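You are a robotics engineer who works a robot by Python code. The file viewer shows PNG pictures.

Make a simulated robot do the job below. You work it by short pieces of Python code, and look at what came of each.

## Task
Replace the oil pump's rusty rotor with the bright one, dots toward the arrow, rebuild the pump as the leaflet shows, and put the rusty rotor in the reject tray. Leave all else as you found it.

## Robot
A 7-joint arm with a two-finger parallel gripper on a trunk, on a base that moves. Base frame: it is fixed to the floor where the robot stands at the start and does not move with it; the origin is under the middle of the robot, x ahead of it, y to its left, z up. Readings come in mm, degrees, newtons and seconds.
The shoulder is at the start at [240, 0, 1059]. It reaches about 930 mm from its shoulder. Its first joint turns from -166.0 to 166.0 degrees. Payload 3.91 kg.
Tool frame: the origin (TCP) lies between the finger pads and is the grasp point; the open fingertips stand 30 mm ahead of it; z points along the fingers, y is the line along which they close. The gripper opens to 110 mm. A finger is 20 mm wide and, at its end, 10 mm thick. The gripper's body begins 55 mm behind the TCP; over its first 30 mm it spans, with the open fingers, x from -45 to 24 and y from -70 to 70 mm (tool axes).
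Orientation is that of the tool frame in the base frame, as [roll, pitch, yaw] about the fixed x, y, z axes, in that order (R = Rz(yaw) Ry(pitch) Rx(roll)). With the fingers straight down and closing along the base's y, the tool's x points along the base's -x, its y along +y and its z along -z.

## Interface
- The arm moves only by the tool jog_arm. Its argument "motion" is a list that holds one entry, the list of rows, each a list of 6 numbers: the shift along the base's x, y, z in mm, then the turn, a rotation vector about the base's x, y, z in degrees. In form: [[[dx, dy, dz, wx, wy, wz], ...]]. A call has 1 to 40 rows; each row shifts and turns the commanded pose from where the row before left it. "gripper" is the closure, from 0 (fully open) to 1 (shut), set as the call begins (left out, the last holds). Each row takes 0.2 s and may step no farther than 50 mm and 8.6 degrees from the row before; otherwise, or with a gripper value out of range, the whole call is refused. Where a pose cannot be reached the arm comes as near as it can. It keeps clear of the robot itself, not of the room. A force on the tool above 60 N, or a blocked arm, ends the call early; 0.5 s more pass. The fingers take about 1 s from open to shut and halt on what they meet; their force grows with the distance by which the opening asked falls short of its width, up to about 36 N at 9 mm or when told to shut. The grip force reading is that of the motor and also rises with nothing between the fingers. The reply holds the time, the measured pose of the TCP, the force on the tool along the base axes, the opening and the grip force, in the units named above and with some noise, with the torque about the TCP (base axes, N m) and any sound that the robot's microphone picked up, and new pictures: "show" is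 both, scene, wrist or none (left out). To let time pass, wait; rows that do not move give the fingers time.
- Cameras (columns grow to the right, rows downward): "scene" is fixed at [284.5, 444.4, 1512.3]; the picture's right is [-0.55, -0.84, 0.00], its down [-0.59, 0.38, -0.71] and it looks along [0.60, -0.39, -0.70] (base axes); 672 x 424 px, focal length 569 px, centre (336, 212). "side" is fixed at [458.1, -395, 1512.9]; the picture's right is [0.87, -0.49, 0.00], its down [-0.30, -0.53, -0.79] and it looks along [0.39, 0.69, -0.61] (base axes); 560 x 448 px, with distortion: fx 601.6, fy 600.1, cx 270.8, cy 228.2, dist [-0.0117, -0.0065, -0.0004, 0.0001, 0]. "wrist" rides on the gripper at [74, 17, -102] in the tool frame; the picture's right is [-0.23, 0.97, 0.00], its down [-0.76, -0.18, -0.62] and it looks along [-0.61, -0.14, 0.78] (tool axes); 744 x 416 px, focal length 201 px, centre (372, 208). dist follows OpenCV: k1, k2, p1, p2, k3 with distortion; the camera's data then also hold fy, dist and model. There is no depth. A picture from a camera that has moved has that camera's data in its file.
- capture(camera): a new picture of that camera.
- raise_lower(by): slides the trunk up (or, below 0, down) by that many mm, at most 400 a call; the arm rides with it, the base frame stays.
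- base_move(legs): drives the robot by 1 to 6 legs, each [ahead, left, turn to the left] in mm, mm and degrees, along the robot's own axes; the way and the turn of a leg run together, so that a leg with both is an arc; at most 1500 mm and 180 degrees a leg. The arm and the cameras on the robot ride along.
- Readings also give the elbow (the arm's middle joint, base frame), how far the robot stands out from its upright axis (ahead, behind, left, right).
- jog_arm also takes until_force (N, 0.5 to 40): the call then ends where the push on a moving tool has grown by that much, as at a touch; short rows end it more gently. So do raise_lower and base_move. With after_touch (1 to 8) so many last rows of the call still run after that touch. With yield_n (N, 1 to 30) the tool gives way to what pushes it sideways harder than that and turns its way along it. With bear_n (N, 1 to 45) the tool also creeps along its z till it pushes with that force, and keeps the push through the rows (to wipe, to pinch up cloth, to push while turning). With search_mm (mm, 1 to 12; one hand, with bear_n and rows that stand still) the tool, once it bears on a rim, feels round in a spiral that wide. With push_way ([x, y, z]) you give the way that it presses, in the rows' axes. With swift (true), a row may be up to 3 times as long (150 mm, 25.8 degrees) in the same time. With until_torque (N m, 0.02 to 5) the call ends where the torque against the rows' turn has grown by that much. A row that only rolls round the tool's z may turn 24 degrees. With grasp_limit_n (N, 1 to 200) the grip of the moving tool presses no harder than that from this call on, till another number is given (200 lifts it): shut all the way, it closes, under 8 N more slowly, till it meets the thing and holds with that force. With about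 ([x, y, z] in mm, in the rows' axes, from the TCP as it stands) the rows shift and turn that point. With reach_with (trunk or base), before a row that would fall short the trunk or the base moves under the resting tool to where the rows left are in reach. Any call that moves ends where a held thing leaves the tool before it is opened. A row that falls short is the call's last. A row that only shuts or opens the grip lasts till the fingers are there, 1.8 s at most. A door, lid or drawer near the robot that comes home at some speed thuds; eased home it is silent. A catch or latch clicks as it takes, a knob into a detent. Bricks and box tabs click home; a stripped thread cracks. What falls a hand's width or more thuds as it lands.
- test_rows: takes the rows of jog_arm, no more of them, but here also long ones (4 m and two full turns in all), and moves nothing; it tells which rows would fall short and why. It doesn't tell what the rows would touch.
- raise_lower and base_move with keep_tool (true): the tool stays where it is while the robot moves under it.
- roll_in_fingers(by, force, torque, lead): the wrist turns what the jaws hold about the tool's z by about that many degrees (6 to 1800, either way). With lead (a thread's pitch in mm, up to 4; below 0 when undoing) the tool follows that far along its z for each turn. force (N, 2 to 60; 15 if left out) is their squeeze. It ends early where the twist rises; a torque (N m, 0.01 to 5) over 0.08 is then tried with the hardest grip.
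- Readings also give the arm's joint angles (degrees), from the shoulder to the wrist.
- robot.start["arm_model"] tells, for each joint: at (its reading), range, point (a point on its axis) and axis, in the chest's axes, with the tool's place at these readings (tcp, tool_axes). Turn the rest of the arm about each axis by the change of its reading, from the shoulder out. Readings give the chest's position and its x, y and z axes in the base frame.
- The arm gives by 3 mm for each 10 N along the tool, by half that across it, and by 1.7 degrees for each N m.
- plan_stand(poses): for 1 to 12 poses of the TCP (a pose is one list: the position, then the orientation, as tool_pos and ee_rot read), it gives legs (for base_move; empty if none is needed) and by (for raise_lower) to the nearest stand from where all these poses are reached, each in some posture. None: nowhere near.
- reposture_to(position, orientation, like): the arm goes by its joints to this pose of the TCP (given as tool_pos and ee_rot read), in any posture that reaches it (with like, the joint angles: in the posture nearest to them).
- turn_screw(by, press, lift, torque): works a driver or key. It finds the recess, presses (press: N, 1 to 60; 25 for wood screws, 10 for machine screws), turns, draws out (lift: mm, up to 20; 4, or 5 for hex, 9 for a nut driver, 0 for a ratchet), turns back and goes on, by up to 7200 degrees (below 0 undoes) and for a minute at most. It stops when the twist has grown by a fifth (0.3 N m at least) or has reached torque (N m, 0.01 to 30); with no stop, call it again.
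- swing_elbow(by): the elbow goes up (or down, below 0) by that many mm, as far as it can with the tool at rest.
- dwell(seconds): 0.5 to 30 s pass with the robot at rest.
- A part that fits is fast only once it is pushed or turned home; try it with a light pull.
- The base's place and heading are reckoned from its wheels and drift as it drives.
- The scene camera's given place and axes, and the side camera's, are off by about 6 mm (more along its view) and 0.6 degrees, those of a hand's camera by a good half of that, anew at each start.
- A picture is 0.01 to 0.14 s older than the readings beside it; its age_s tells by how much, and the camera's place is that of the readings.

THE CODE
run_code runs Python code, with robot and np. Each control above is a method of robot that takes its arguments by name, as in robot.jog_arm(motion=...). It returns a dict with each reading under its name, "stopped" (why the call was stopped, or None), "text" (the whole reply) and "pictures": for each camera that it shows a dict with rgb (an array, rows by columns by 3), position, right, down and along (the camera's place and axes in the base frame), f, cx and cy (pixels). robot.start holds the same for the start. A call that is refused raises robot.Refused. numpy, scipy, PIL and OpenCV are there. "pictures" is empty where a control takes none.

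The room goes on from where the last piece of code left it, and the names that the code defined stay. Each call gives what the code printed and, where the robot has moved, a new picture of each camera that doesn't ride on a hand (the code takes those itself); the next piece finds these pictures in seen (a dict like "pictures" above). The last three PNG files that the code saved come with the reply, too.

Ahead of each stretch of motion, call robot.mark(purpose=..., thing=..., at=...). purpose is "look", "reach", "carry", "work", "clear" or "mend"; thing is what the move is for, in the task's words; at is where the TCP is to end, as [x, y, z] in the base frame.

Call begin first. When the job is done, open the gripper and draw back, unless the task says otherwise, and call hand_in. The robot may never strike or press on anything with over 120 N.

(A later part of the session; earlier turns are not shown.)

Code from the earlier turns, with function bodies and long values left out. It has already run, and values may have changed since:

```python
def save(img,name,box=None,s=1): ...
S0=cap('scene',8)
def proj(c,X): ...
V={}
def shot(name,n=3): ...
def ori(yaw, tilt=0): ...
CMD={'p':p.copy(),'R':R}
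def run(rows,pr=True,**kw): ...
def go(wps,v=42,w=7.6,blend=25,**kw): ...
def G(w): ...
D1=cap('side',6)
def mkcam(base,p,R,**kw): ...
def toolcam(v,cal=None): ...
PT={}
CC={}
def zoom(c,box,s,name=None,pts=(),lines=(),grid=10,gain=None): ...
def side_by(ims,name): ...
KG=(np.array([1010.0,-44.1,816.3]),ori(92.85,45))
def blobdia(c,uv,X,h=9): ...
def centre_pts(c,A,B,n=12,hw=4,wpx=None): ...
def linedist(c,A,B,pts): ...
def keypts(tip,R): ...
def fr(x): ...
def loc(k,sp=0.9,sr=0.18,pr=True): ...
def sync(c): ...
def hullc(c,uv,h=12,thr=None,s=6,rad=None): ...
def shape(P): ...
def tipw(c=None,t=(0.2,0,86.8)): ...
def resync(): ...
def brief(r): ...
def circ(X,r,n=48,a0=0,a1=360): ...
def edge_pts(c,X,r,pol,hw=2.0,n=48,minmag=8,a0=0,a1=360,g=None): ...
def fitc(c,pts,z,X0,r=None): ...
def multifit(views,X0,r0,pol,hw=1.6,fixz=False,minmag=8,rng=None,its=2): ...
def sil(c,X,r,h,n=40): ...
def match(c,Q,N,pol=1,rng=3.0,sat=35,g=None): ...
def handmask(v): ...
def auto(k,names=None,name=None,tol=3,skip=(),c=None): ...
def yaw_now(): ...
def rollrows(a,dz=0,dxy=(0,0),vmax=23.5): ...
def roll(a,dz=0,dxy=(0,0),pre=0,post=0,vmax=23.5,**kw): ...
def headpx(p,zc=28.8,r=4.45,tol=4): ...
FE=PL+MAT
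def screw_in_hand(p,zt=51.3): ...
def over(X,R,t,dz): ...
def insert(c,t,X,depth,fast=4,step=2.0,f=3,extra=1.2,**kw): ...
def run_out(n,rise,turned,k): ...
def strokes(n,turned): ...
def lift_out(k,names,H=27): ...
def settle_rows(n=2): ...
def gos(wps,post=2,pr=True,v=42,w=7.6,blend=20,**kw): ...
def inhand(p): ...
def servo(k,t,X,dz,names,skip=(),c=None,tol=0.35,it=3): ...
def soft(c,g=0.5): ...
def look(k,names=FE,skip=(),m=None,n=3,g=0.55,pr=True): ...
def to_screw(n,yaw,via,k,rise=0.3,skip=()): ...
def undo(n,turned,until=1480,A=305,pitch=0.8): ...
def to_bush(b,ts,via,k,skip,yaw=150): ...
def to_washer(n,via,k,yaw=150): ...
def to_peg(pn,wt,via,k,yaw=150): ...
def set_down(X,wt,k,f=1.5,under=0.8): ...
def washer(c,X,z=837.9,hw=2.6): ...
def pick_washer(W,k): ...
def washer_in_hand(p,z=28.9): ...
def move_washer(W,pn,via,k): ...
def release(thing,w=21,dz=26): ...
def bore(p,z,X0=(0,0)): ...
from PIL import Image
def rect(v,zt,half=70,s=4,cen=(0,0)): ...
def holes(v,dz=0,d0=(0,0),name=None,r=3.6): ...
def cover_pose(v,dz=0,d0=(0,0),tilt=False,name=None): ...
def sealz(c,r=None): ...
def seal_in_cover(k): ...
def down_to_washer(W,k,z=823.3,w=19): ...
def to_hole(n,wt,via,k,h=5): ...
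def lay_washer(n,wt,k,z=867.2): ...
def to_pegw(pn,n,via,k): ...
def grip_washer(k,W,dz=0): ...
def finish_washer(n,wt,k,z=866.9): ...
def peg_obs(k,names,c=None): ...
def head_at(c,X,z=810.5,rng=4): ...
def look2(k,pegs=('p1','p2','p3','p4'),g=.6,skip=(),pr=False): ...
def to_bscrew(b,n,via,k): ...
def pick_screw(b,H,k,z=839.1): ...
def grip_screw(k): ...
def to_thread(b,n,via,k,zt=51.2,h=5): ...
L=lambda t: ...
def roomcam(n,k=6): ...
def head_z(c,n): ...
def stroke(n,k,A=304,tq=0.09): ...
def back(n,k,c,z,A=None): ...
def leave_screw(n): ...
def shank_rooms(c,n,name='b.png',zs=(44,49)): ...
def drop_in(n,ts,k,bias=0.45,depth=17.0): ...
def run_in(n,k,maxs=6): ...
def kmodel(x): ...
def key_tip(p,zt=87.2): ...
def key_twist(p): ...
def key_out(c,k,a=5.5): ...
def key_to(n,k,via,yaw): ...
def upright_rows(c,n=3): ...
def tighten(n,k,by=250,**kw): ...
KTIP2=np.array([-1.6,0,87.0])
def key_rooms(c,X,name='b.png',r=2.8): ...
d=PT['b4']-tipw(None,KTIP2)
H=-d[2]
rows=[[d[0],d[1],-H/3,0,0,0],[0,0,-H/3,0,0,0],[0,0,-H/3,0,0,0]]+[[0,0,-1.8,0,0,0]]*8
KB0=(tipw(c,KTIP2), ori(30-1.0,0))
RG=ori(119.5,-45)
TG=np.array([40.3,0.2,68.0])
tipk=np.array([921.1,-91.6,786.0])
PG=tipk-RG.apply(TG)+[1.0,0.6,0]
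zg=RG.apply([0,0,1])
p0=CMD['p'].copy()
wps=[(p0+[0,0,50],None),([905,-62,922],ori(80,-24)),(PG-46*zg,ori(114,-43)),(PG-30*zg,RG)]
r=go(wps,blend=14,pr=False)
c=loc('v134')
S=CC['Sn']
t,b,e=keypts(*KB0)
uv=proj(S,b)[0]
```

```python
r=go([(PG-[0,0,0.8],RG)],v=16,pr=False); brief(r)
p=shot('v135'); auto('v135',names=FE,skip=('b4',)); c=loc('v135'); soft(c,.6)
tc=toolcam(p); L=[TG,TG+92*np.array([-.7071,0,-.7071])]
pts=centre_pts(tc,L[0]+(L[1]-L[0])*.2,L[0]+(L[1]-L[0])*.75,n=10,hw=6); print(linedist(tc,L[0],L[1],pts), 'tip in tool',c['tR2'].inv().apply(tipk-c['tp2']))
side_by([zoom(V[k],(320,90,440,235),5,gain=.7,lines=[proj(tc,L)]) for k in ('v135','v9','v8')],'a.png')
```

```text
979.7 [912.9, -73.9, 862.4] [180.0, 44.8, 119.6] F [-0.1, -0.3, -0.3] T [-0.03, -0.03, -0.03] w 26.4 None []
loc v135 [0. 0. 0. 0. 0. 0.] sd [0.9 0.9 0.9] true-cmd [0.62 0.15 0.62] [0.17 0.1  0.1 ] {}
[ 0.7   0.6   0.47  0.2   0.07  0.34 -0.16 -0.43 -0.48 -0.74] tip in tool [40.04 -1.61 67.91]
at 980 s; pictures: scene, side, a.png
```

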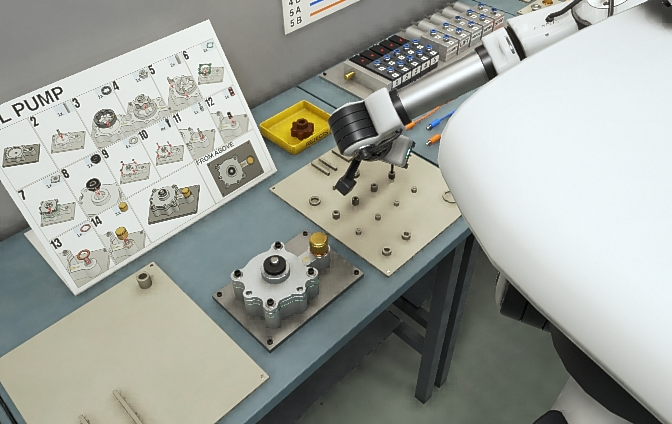

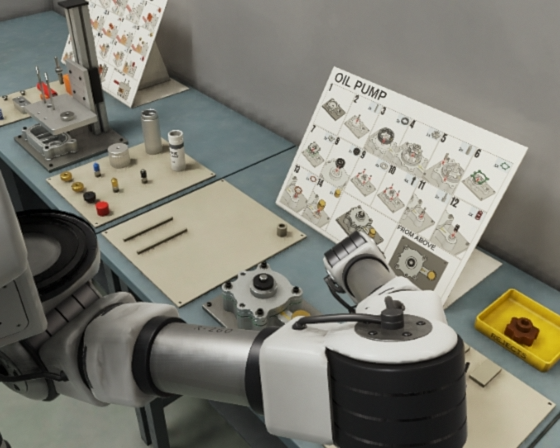

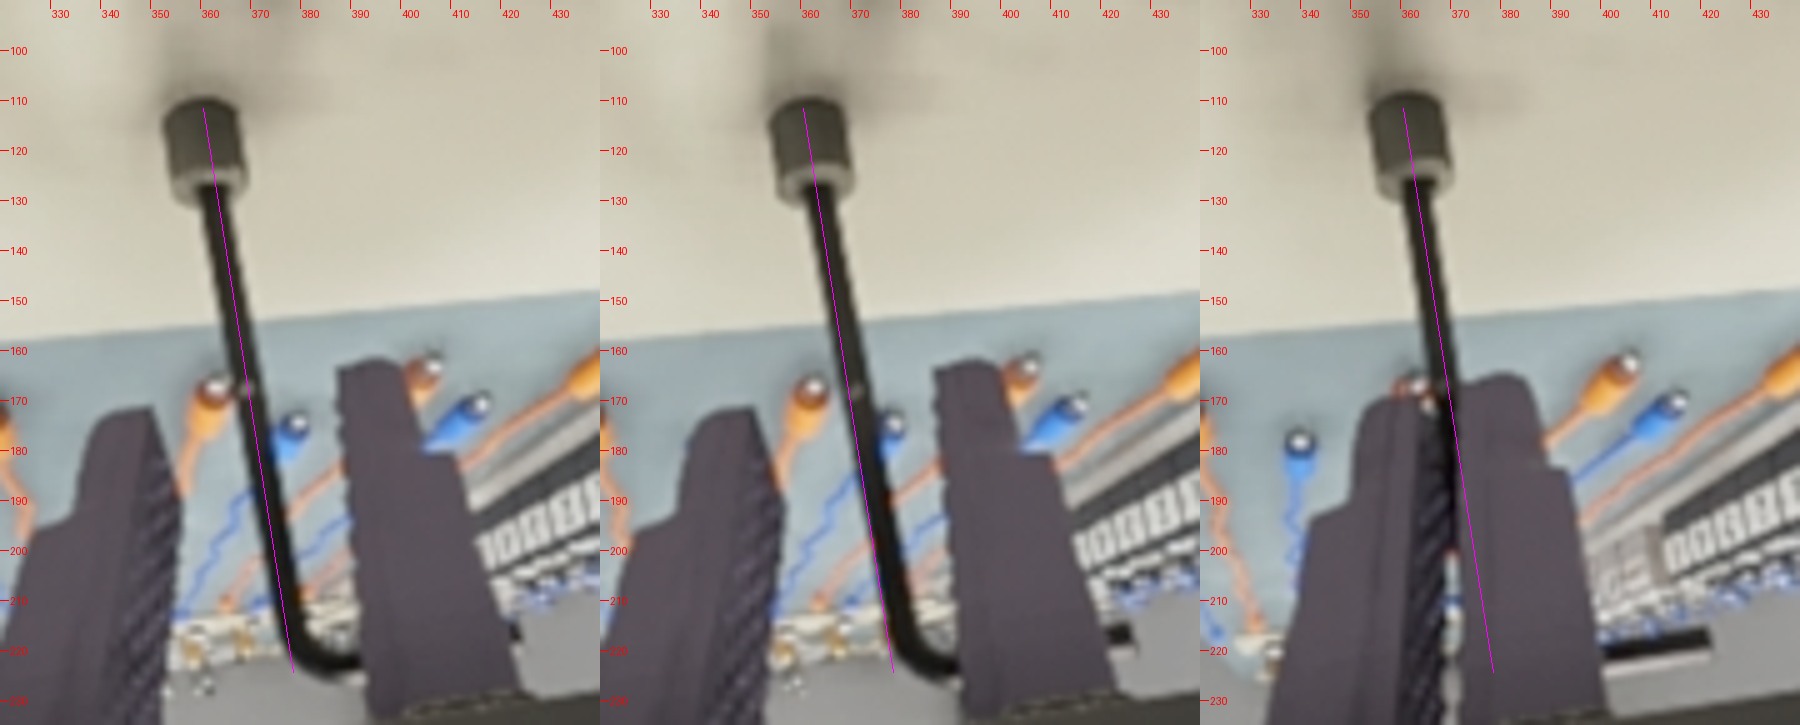

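```python
r=run([[0]*6],gripper=1.0,grasp_limit_n=200,pr=False); brief(r)
p=shot('v136'); 
side_by([zoom(V[k],(320,90,440,235),5,gain=.7,lines=[proj(tc,L)]) for k in ('v136','v8')],'a.png')
print([ (k,V[k]['tp'],V[k]['w']) for k in ('v2','v3','v4','v5','v6','v7','v8') if k in V])
ims=[V[k]['rgb'] for k in ('v4','v5','v6','v7')]
Image.fromarray(np.vstack([np.hstack(ims[:2]),np.hstack(ims[2:])])).save('b.png')
```

```text
980.4 [912.7, -74.2, 862.5] [-179.9, 44.8, 119.7] F [-0.34, -0.25, 0.14] T [-0.05, 0.04, 0.02] w 5.1 None []
[('v2', array([930.4, -83.7, 898. ]), 60.1), ('v3', array([1000.8,  -60.8,  863.5]), 30.0), ('v4', array([1009.9,  -44.8,  815.1]), 20.0), ('v5', array([1009.9,  -44.7,  815.1]), 4.8), ('v6', array([1009. ,  -46. ,  851.7]), 4.8), ('v7', array([910.8, -75.8, 886. ]), 4.8), ('v8', array([911.5, -75.5, 862.2]), 4.8)]
at 980 s; pictures: scene, side, a.png, b.png
```

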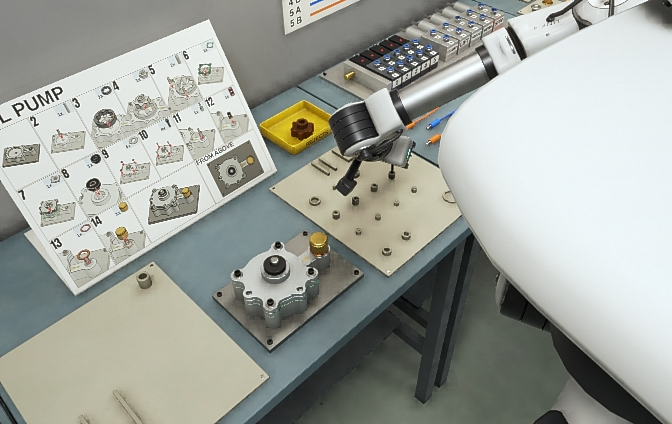

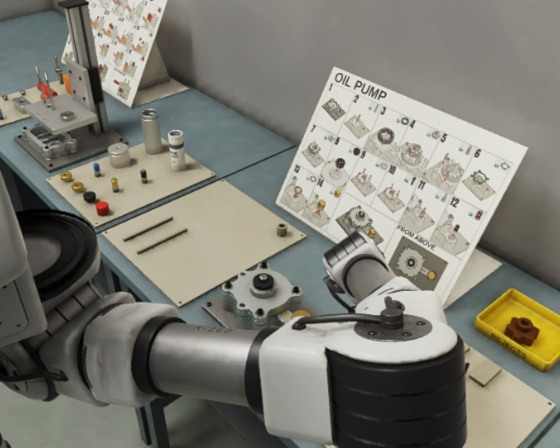

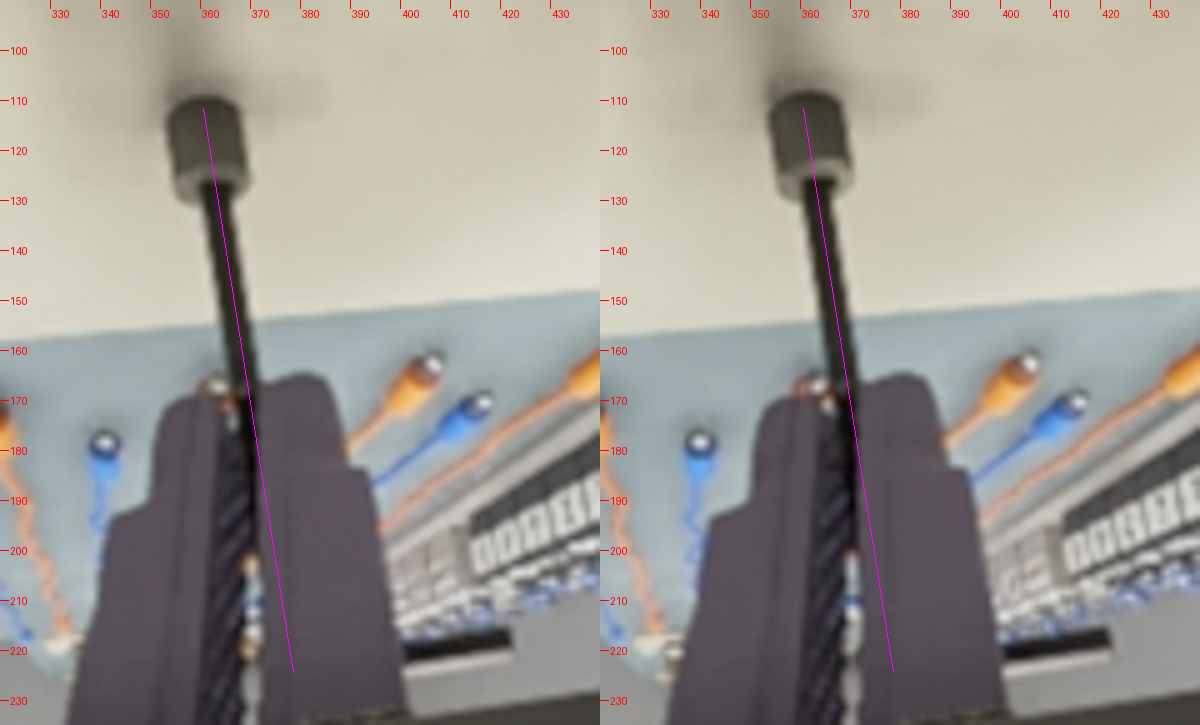

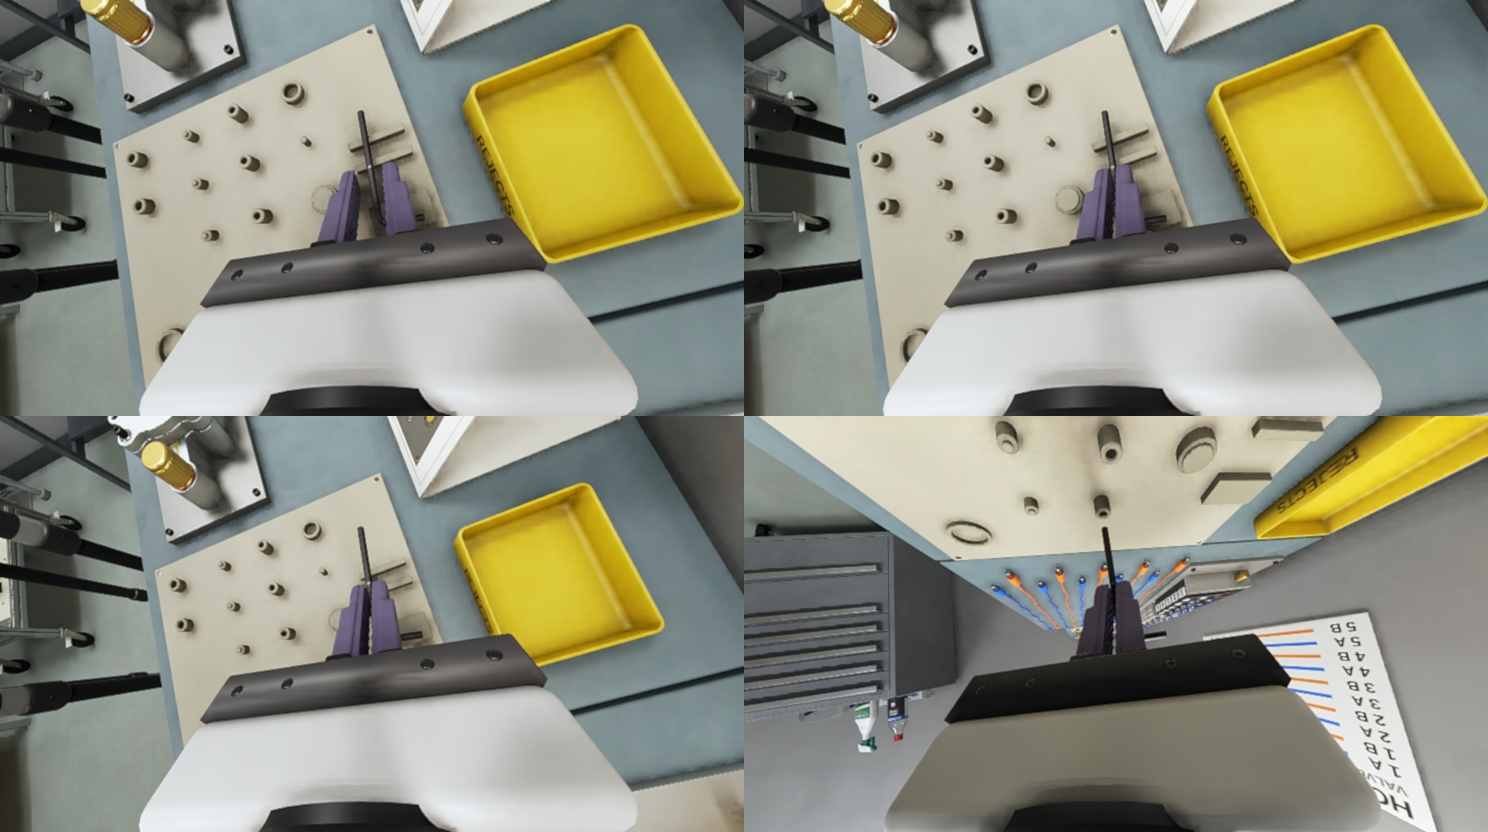

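```python
robot.mark(purpose='carry',thing='hex key',at=[1010,-44.4,816])
p0=CMD['p'].copy(); RL=KG[1]
wps=[(p0+[0,0,30],None),([975,-58,897],ori(104,5)),([1009.9,-44.6,856],ori(93.5,42)),([1009.9,-44.6,823],RL)]
r=go(wps,blend=16,pr=False); brief(r)
c=look2('v137',g=.6,pr=True); print(c['tp2'],CC['v5']['tp2'] if 'v5' in CC and 'tp2' in CC['v5'] else None)
side_by([zoom(V[k],(300,80,470,235),4,gain=.7) for k in ('v137','v5')],'a.png')
```

```text
983.9 [1011.3, -43.5, 823.2] [180.0, -44.6, 92.9] F [0.0, -0.3, -0.2] T [0.0, 0.0, -0.01] w 5.1 None []
loc v137 [-0.48 -1.44  0.29 -0.09 -0.08 -0.05] sd [0.27 0.24 0.4 ] true-cmd [ 0.92 -0.34  0.49] [-0.49 -0.1   0.  ] {'plNR': [0.1, 0.0], 'plFR': [0.1, 0.1], 'd1': [0.2, 0.1], 'd2': [0.2, -0.0], 'b1': [0.0, 0.2], 'b2': [0.0, 0.0], 'b3': [0.3, 0.1], 'p1': [-1.6, -1.2], 'p2': [-0.4, 0.1], 'p3': [-0.1, 0.1]}
[1010.82  -44.94  823.49] None
at 984 s; pictures: scene, side, a.png
```

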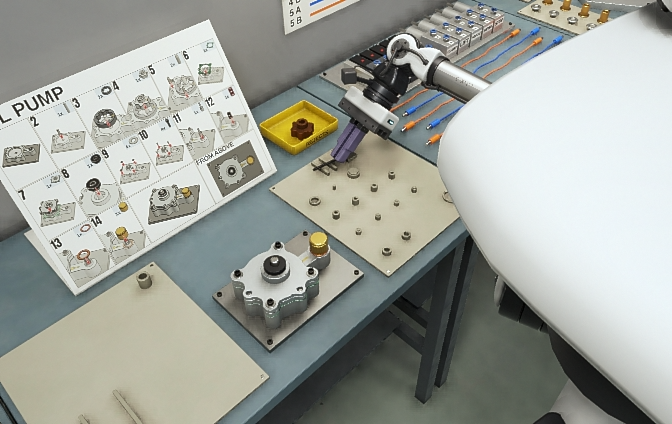

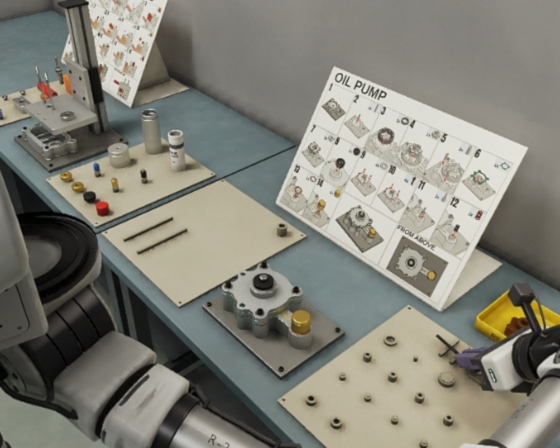

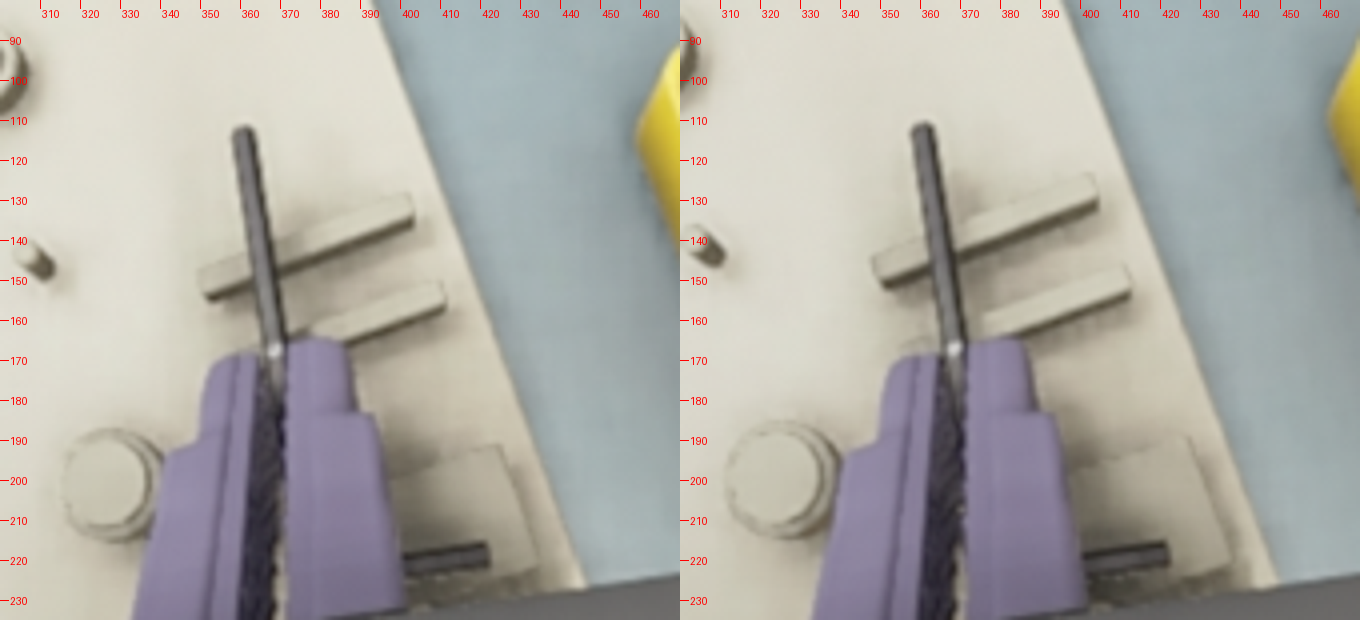

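```python
d=np.array([1010,-44.4])-CMD['p'][:2]
rows=[[d[0],d[1],-2,0,0,0]]+[[0,0,-1.5,0,0,0]]*5
r=run(rows,until_force=2.0,pr=False); brief(r)
c=look2('v138',pegs=(),g=0,pr=True); print(c['tp2'])
auto('v5',names=FE); c5=loc('v5'); print(c5['tp2'])
side_by([zoom(V[k],(300,80,470,235),4,gain=.7) for k in ('v138','v5')],'a.png')
```

```text
985.5 [1010.2, -45.7, 817.3] [180.0, -44.7, 92.8] F [-0.2, 1.0, 0.8] T [0.01, 0.0, 0.05] w 5.1 stopped in row 6: the force on the tool changed by as much as was asked; the commanded pose now lies on the row's line, as far along as the tool got []
loc v138 [-0.64  0.25 -0.01 -0.01 -0.05  0.02] sd [0.28 0.24 0.41] true-cmd [-0.44 -1.05  3.49] [-0.02  0.   -0.03] {'plNR': [0.1, 0.0], 'plFR': [0.0, 0.0], 'd1': [-0.1, 0.0], 'd2': [0.1, -0.1], 'b1': [-0.1, -0.1], 'b2': [0.0, 0.0], 'b3': [0.0, 0.0]}
[1009.56  -45.45  817.29]
loc v5 [-0.2  -0.63  0.79 -0.05  0.09  0.06] sd [0.28 0.24 0.41] true-cmd [-0.3  -0.93  2.1 ] [ 0.15 -0.14 -0.17] {'plNR': [0.0, 0.0], 'plFR': [-0.0, 0.0], 'd1': [-0.0, 0.0], 'd2': [-0.0, 0.0], 'b1': [0.1, -0.1], 'b2': [0.0, 0.0], 'b3': [-0.1, 0.0]}
[1009.7   -45.33  815.89]
at 985 s; pictures: scene, side, a.png
```

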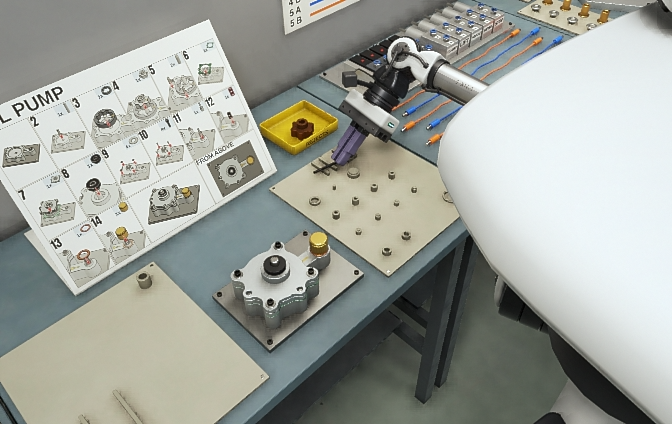

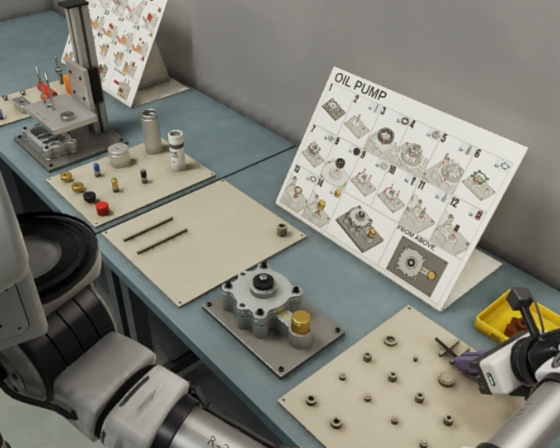

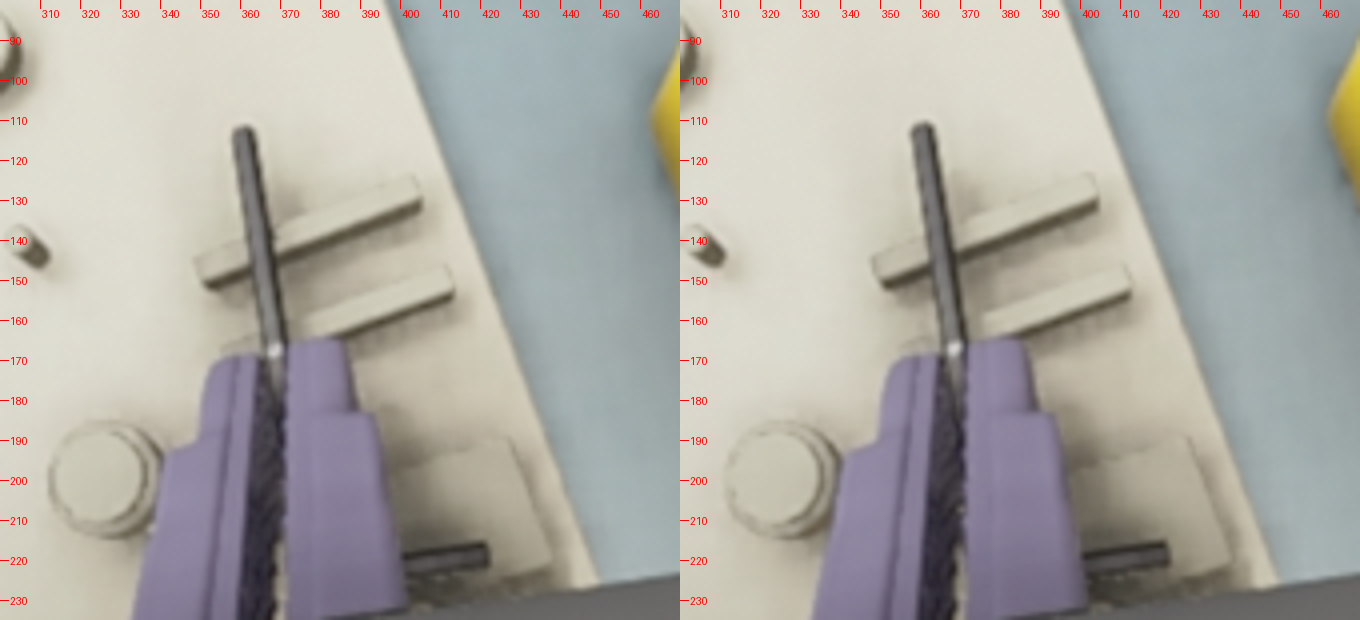

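```python
CMD['p']=c['tp2'].copy()
robot.mark(purpose='clear',thing='hex key',at=[880,-120,990])
r=run([[0]*6],gripper=G(20),pr=False); brief(r)
p0=CMD['p'].copy()
r=go([(p0+[-3,-10,45],None)],v=36,pr=False); brief(r)
p=shot('v139'); zoom(p,(250,40,520,260),4,'a.png',gain=.8)
r=go([([880,-120,990],ori(130,0))],gripper=0.0,pr=False); brief(r)
```

```text
986.0 [1010.2, -45.6, 817.3] [180.0, -44.7, 92.8] F [-0.06, -0.2, 0.05] T [0.0, -0.03, -0.04] w 19.4 None []
987.0 [1005.2, -54.8, 862.9] [179.9, -44.7, 92.8] F [-0.3, 0.3, 0.4] T [0.0, -0.02, -0.03] w 19.4 None []
989.3 [881.2, -118.4, 988.5] [-179.8, -0.4, 129.9] F [0.5, -0.5, -0.3] T [0.02, 0.0, -0.01] w 109.9 None []
at 989 s; pictures: scene, side, a.png
```

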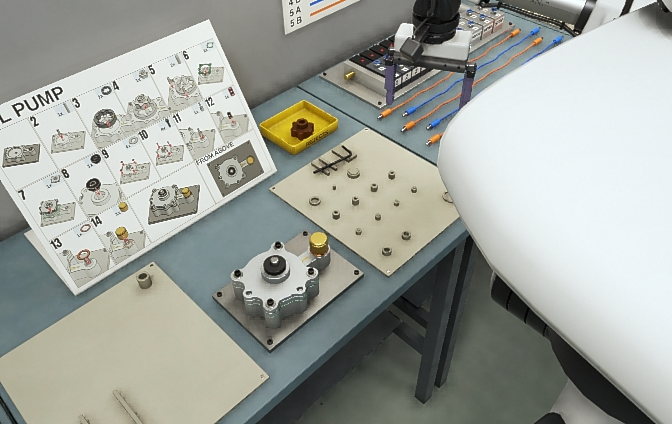

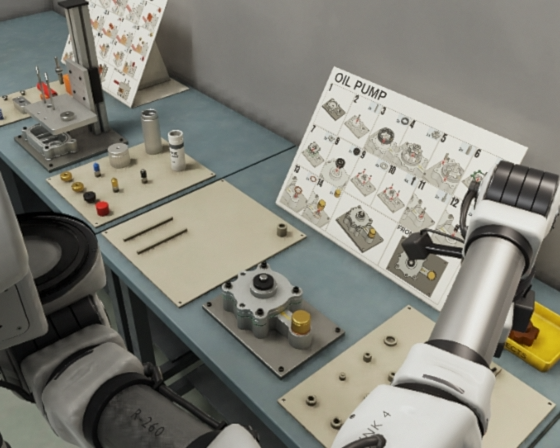

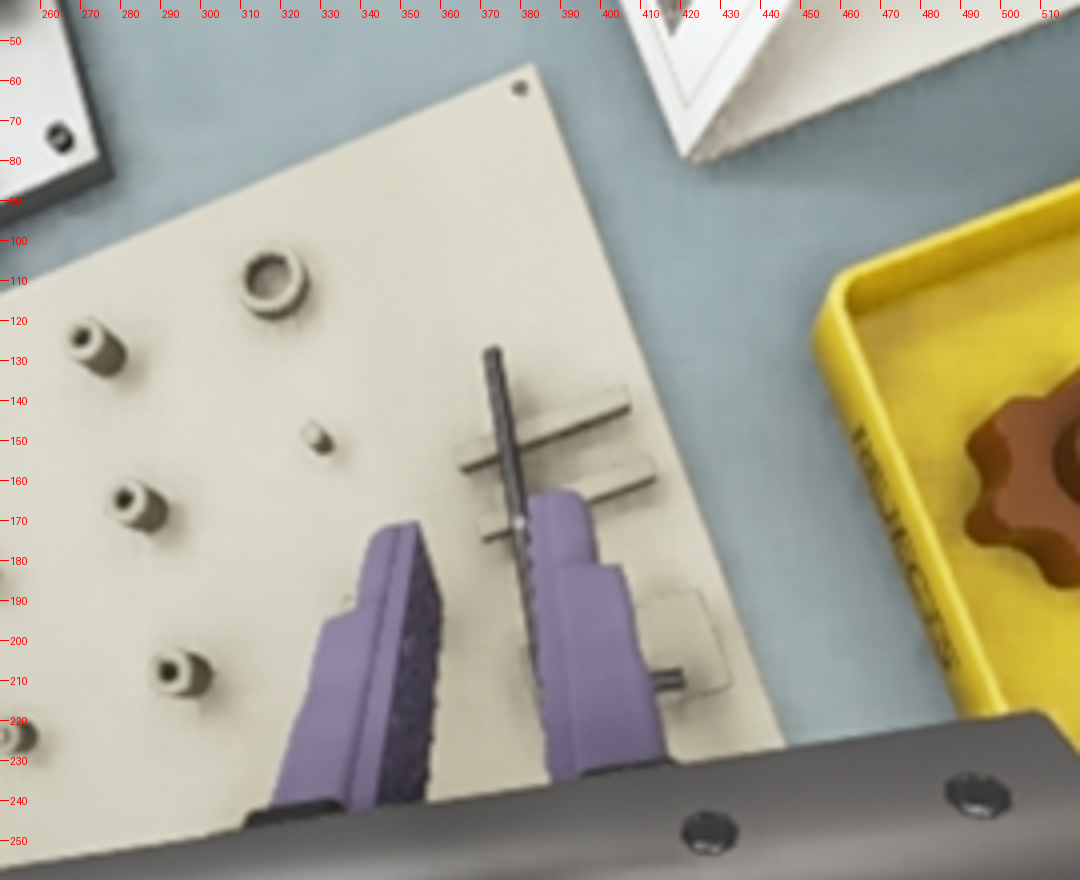

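```python
S=roomcam('S'); D=roomcam('D')
S0c=dict(CC['S']); S0c['rgb']=S0['rgb']; D0c=dict(CC['D']); D0c['rgb']=D1['rgb']
uv=proj(S,PT['seal'])[0]; box=(int(uv[0])-55,int(uv[1])-40,int(uv[0])+65,int(uv[1])+70)
uv=proj(D,PT['seal'])[0]; box2=(int(uv[0])-55,int(uv[1])-35,int(uv[0])+65,int(uv[1])+75)
M=Image.new('RGB',(1200,1100))
for i,(C,b) in enumerate(((S0c,box),(S,box),(D0c,box2),(D,box2))): M.paste(zoom(C,b,5,grid=0),((i%2)*600,(i//2)*550))
M.save('a.png')
def df(a,b):
    a=a.astype(float); b=b.astype(float); b*=np.median(a/(b+1),axis=(0,1)); return np.clip(np.abs(a-b).max(2)*3,0,255).astype(np.uint8)
Image.fromarray(np.vstack([np.hstack([S0['rgb'],S['rgb']]),np.hstack([np.dstack([df(S0['rgb'],S['rgb'])]*3),np.pad(np.dstack([df(D1['rgb'],D['rgb'])]*3)[:424],((0,0),(0,112),(0,0)))])])).save('b.png')
p=shot('v140'); save(p['rgb'],'c.png',s=2)
```

```text
at 989 s; pictures: a.png, b.png, c.png
```

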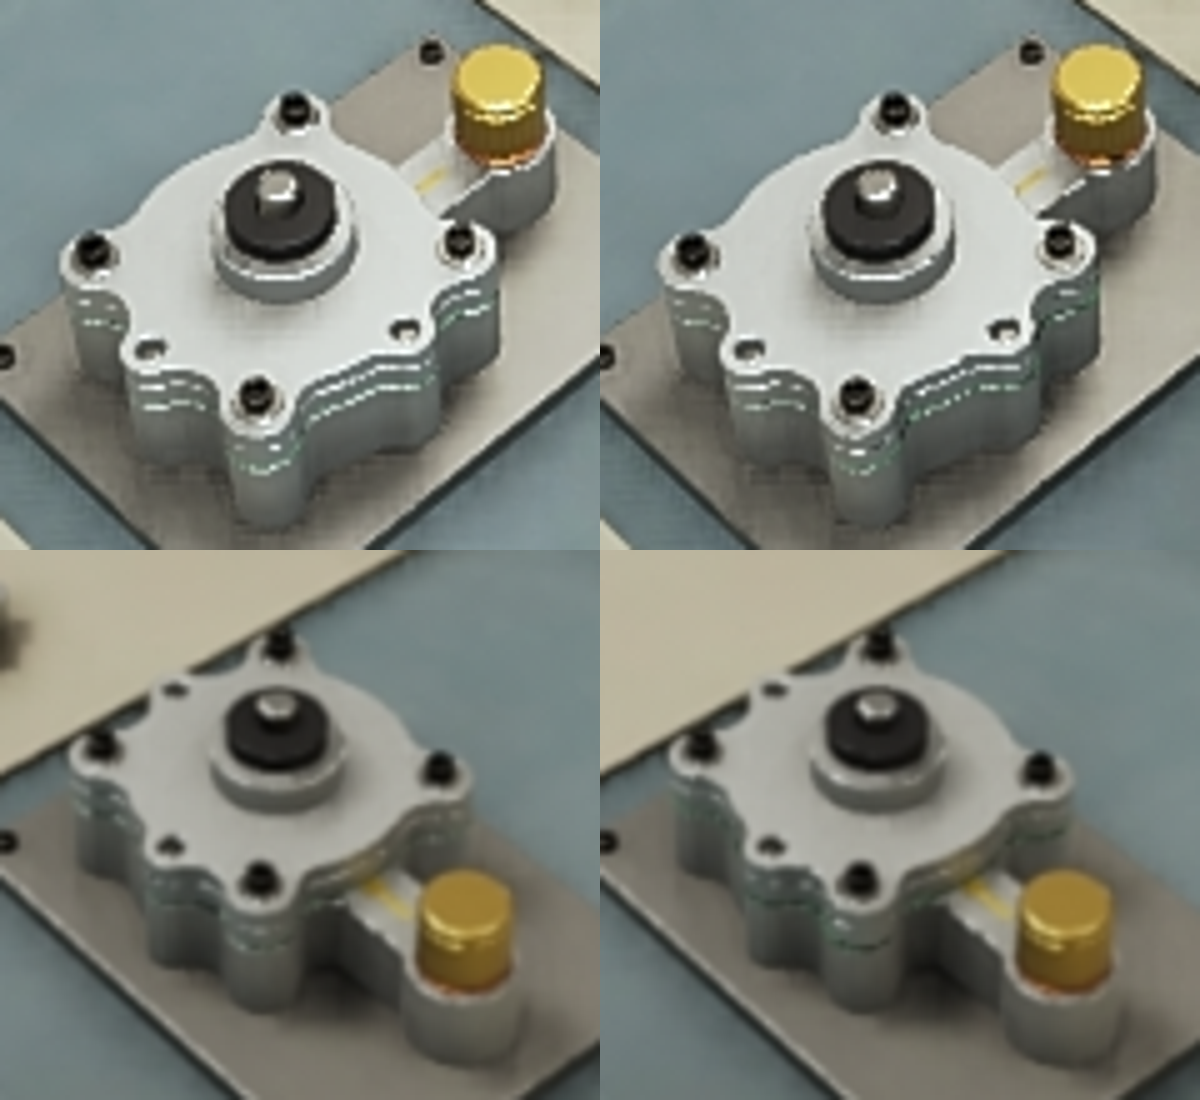

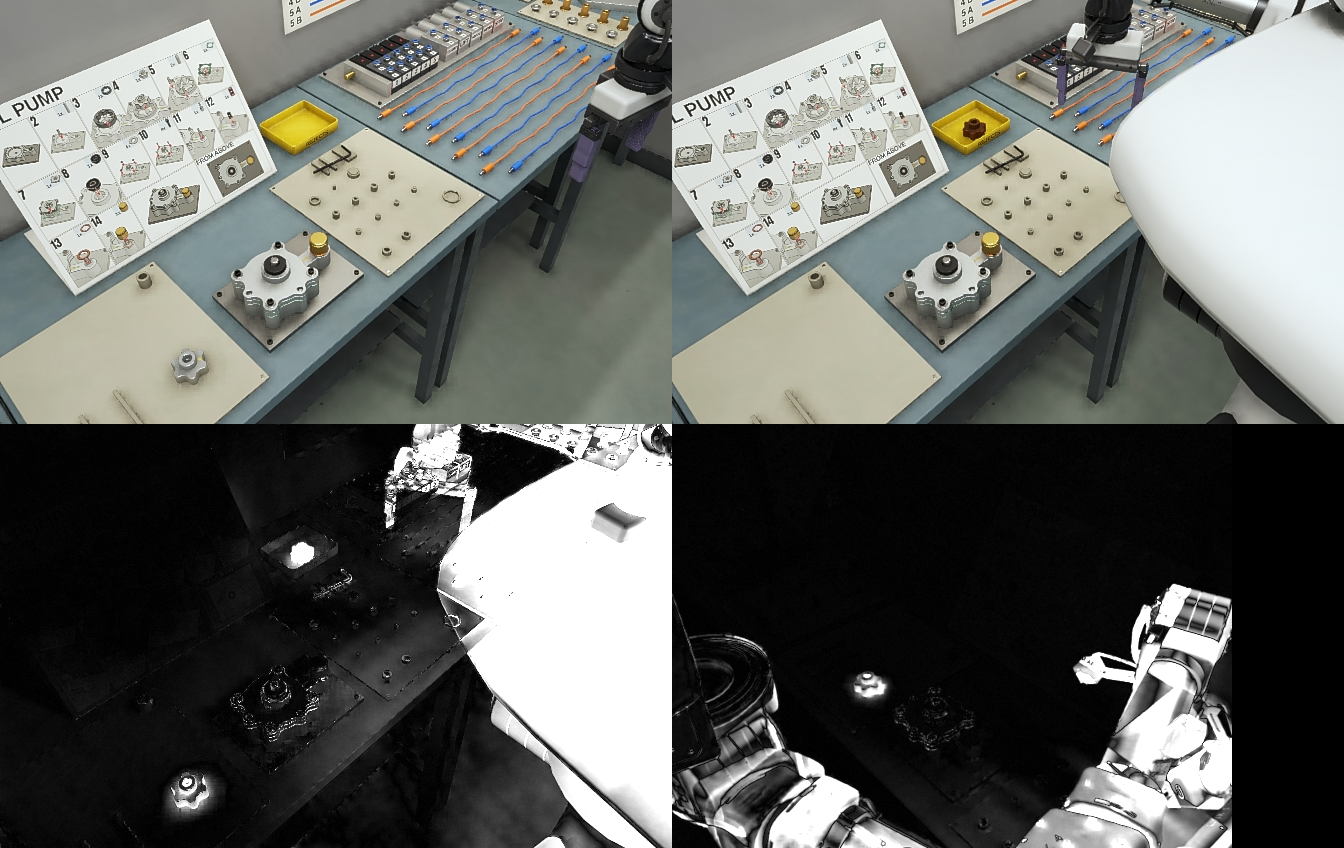

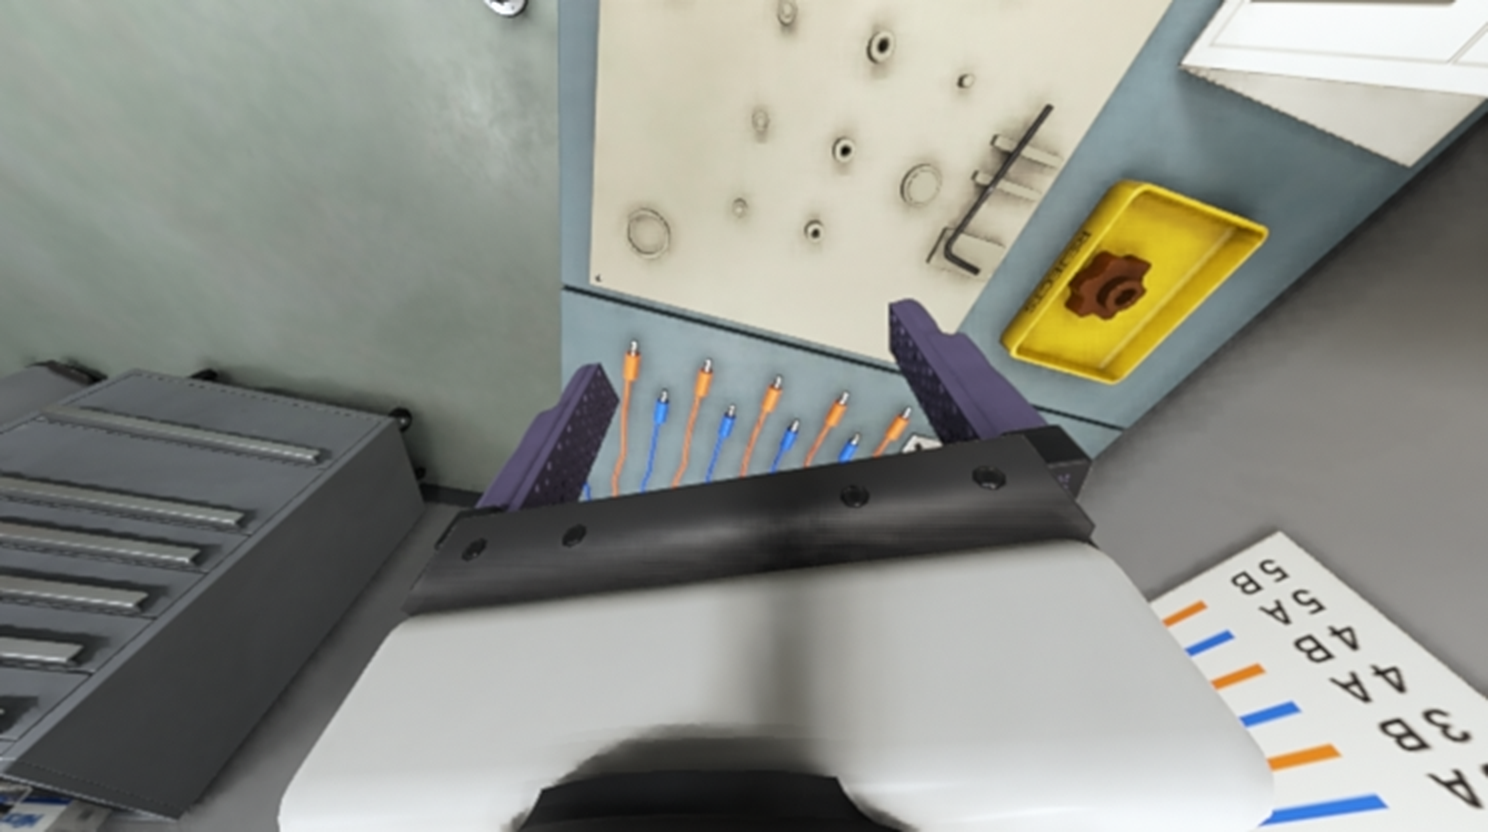

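Request:
hand_in()

```text
Handed in.
```

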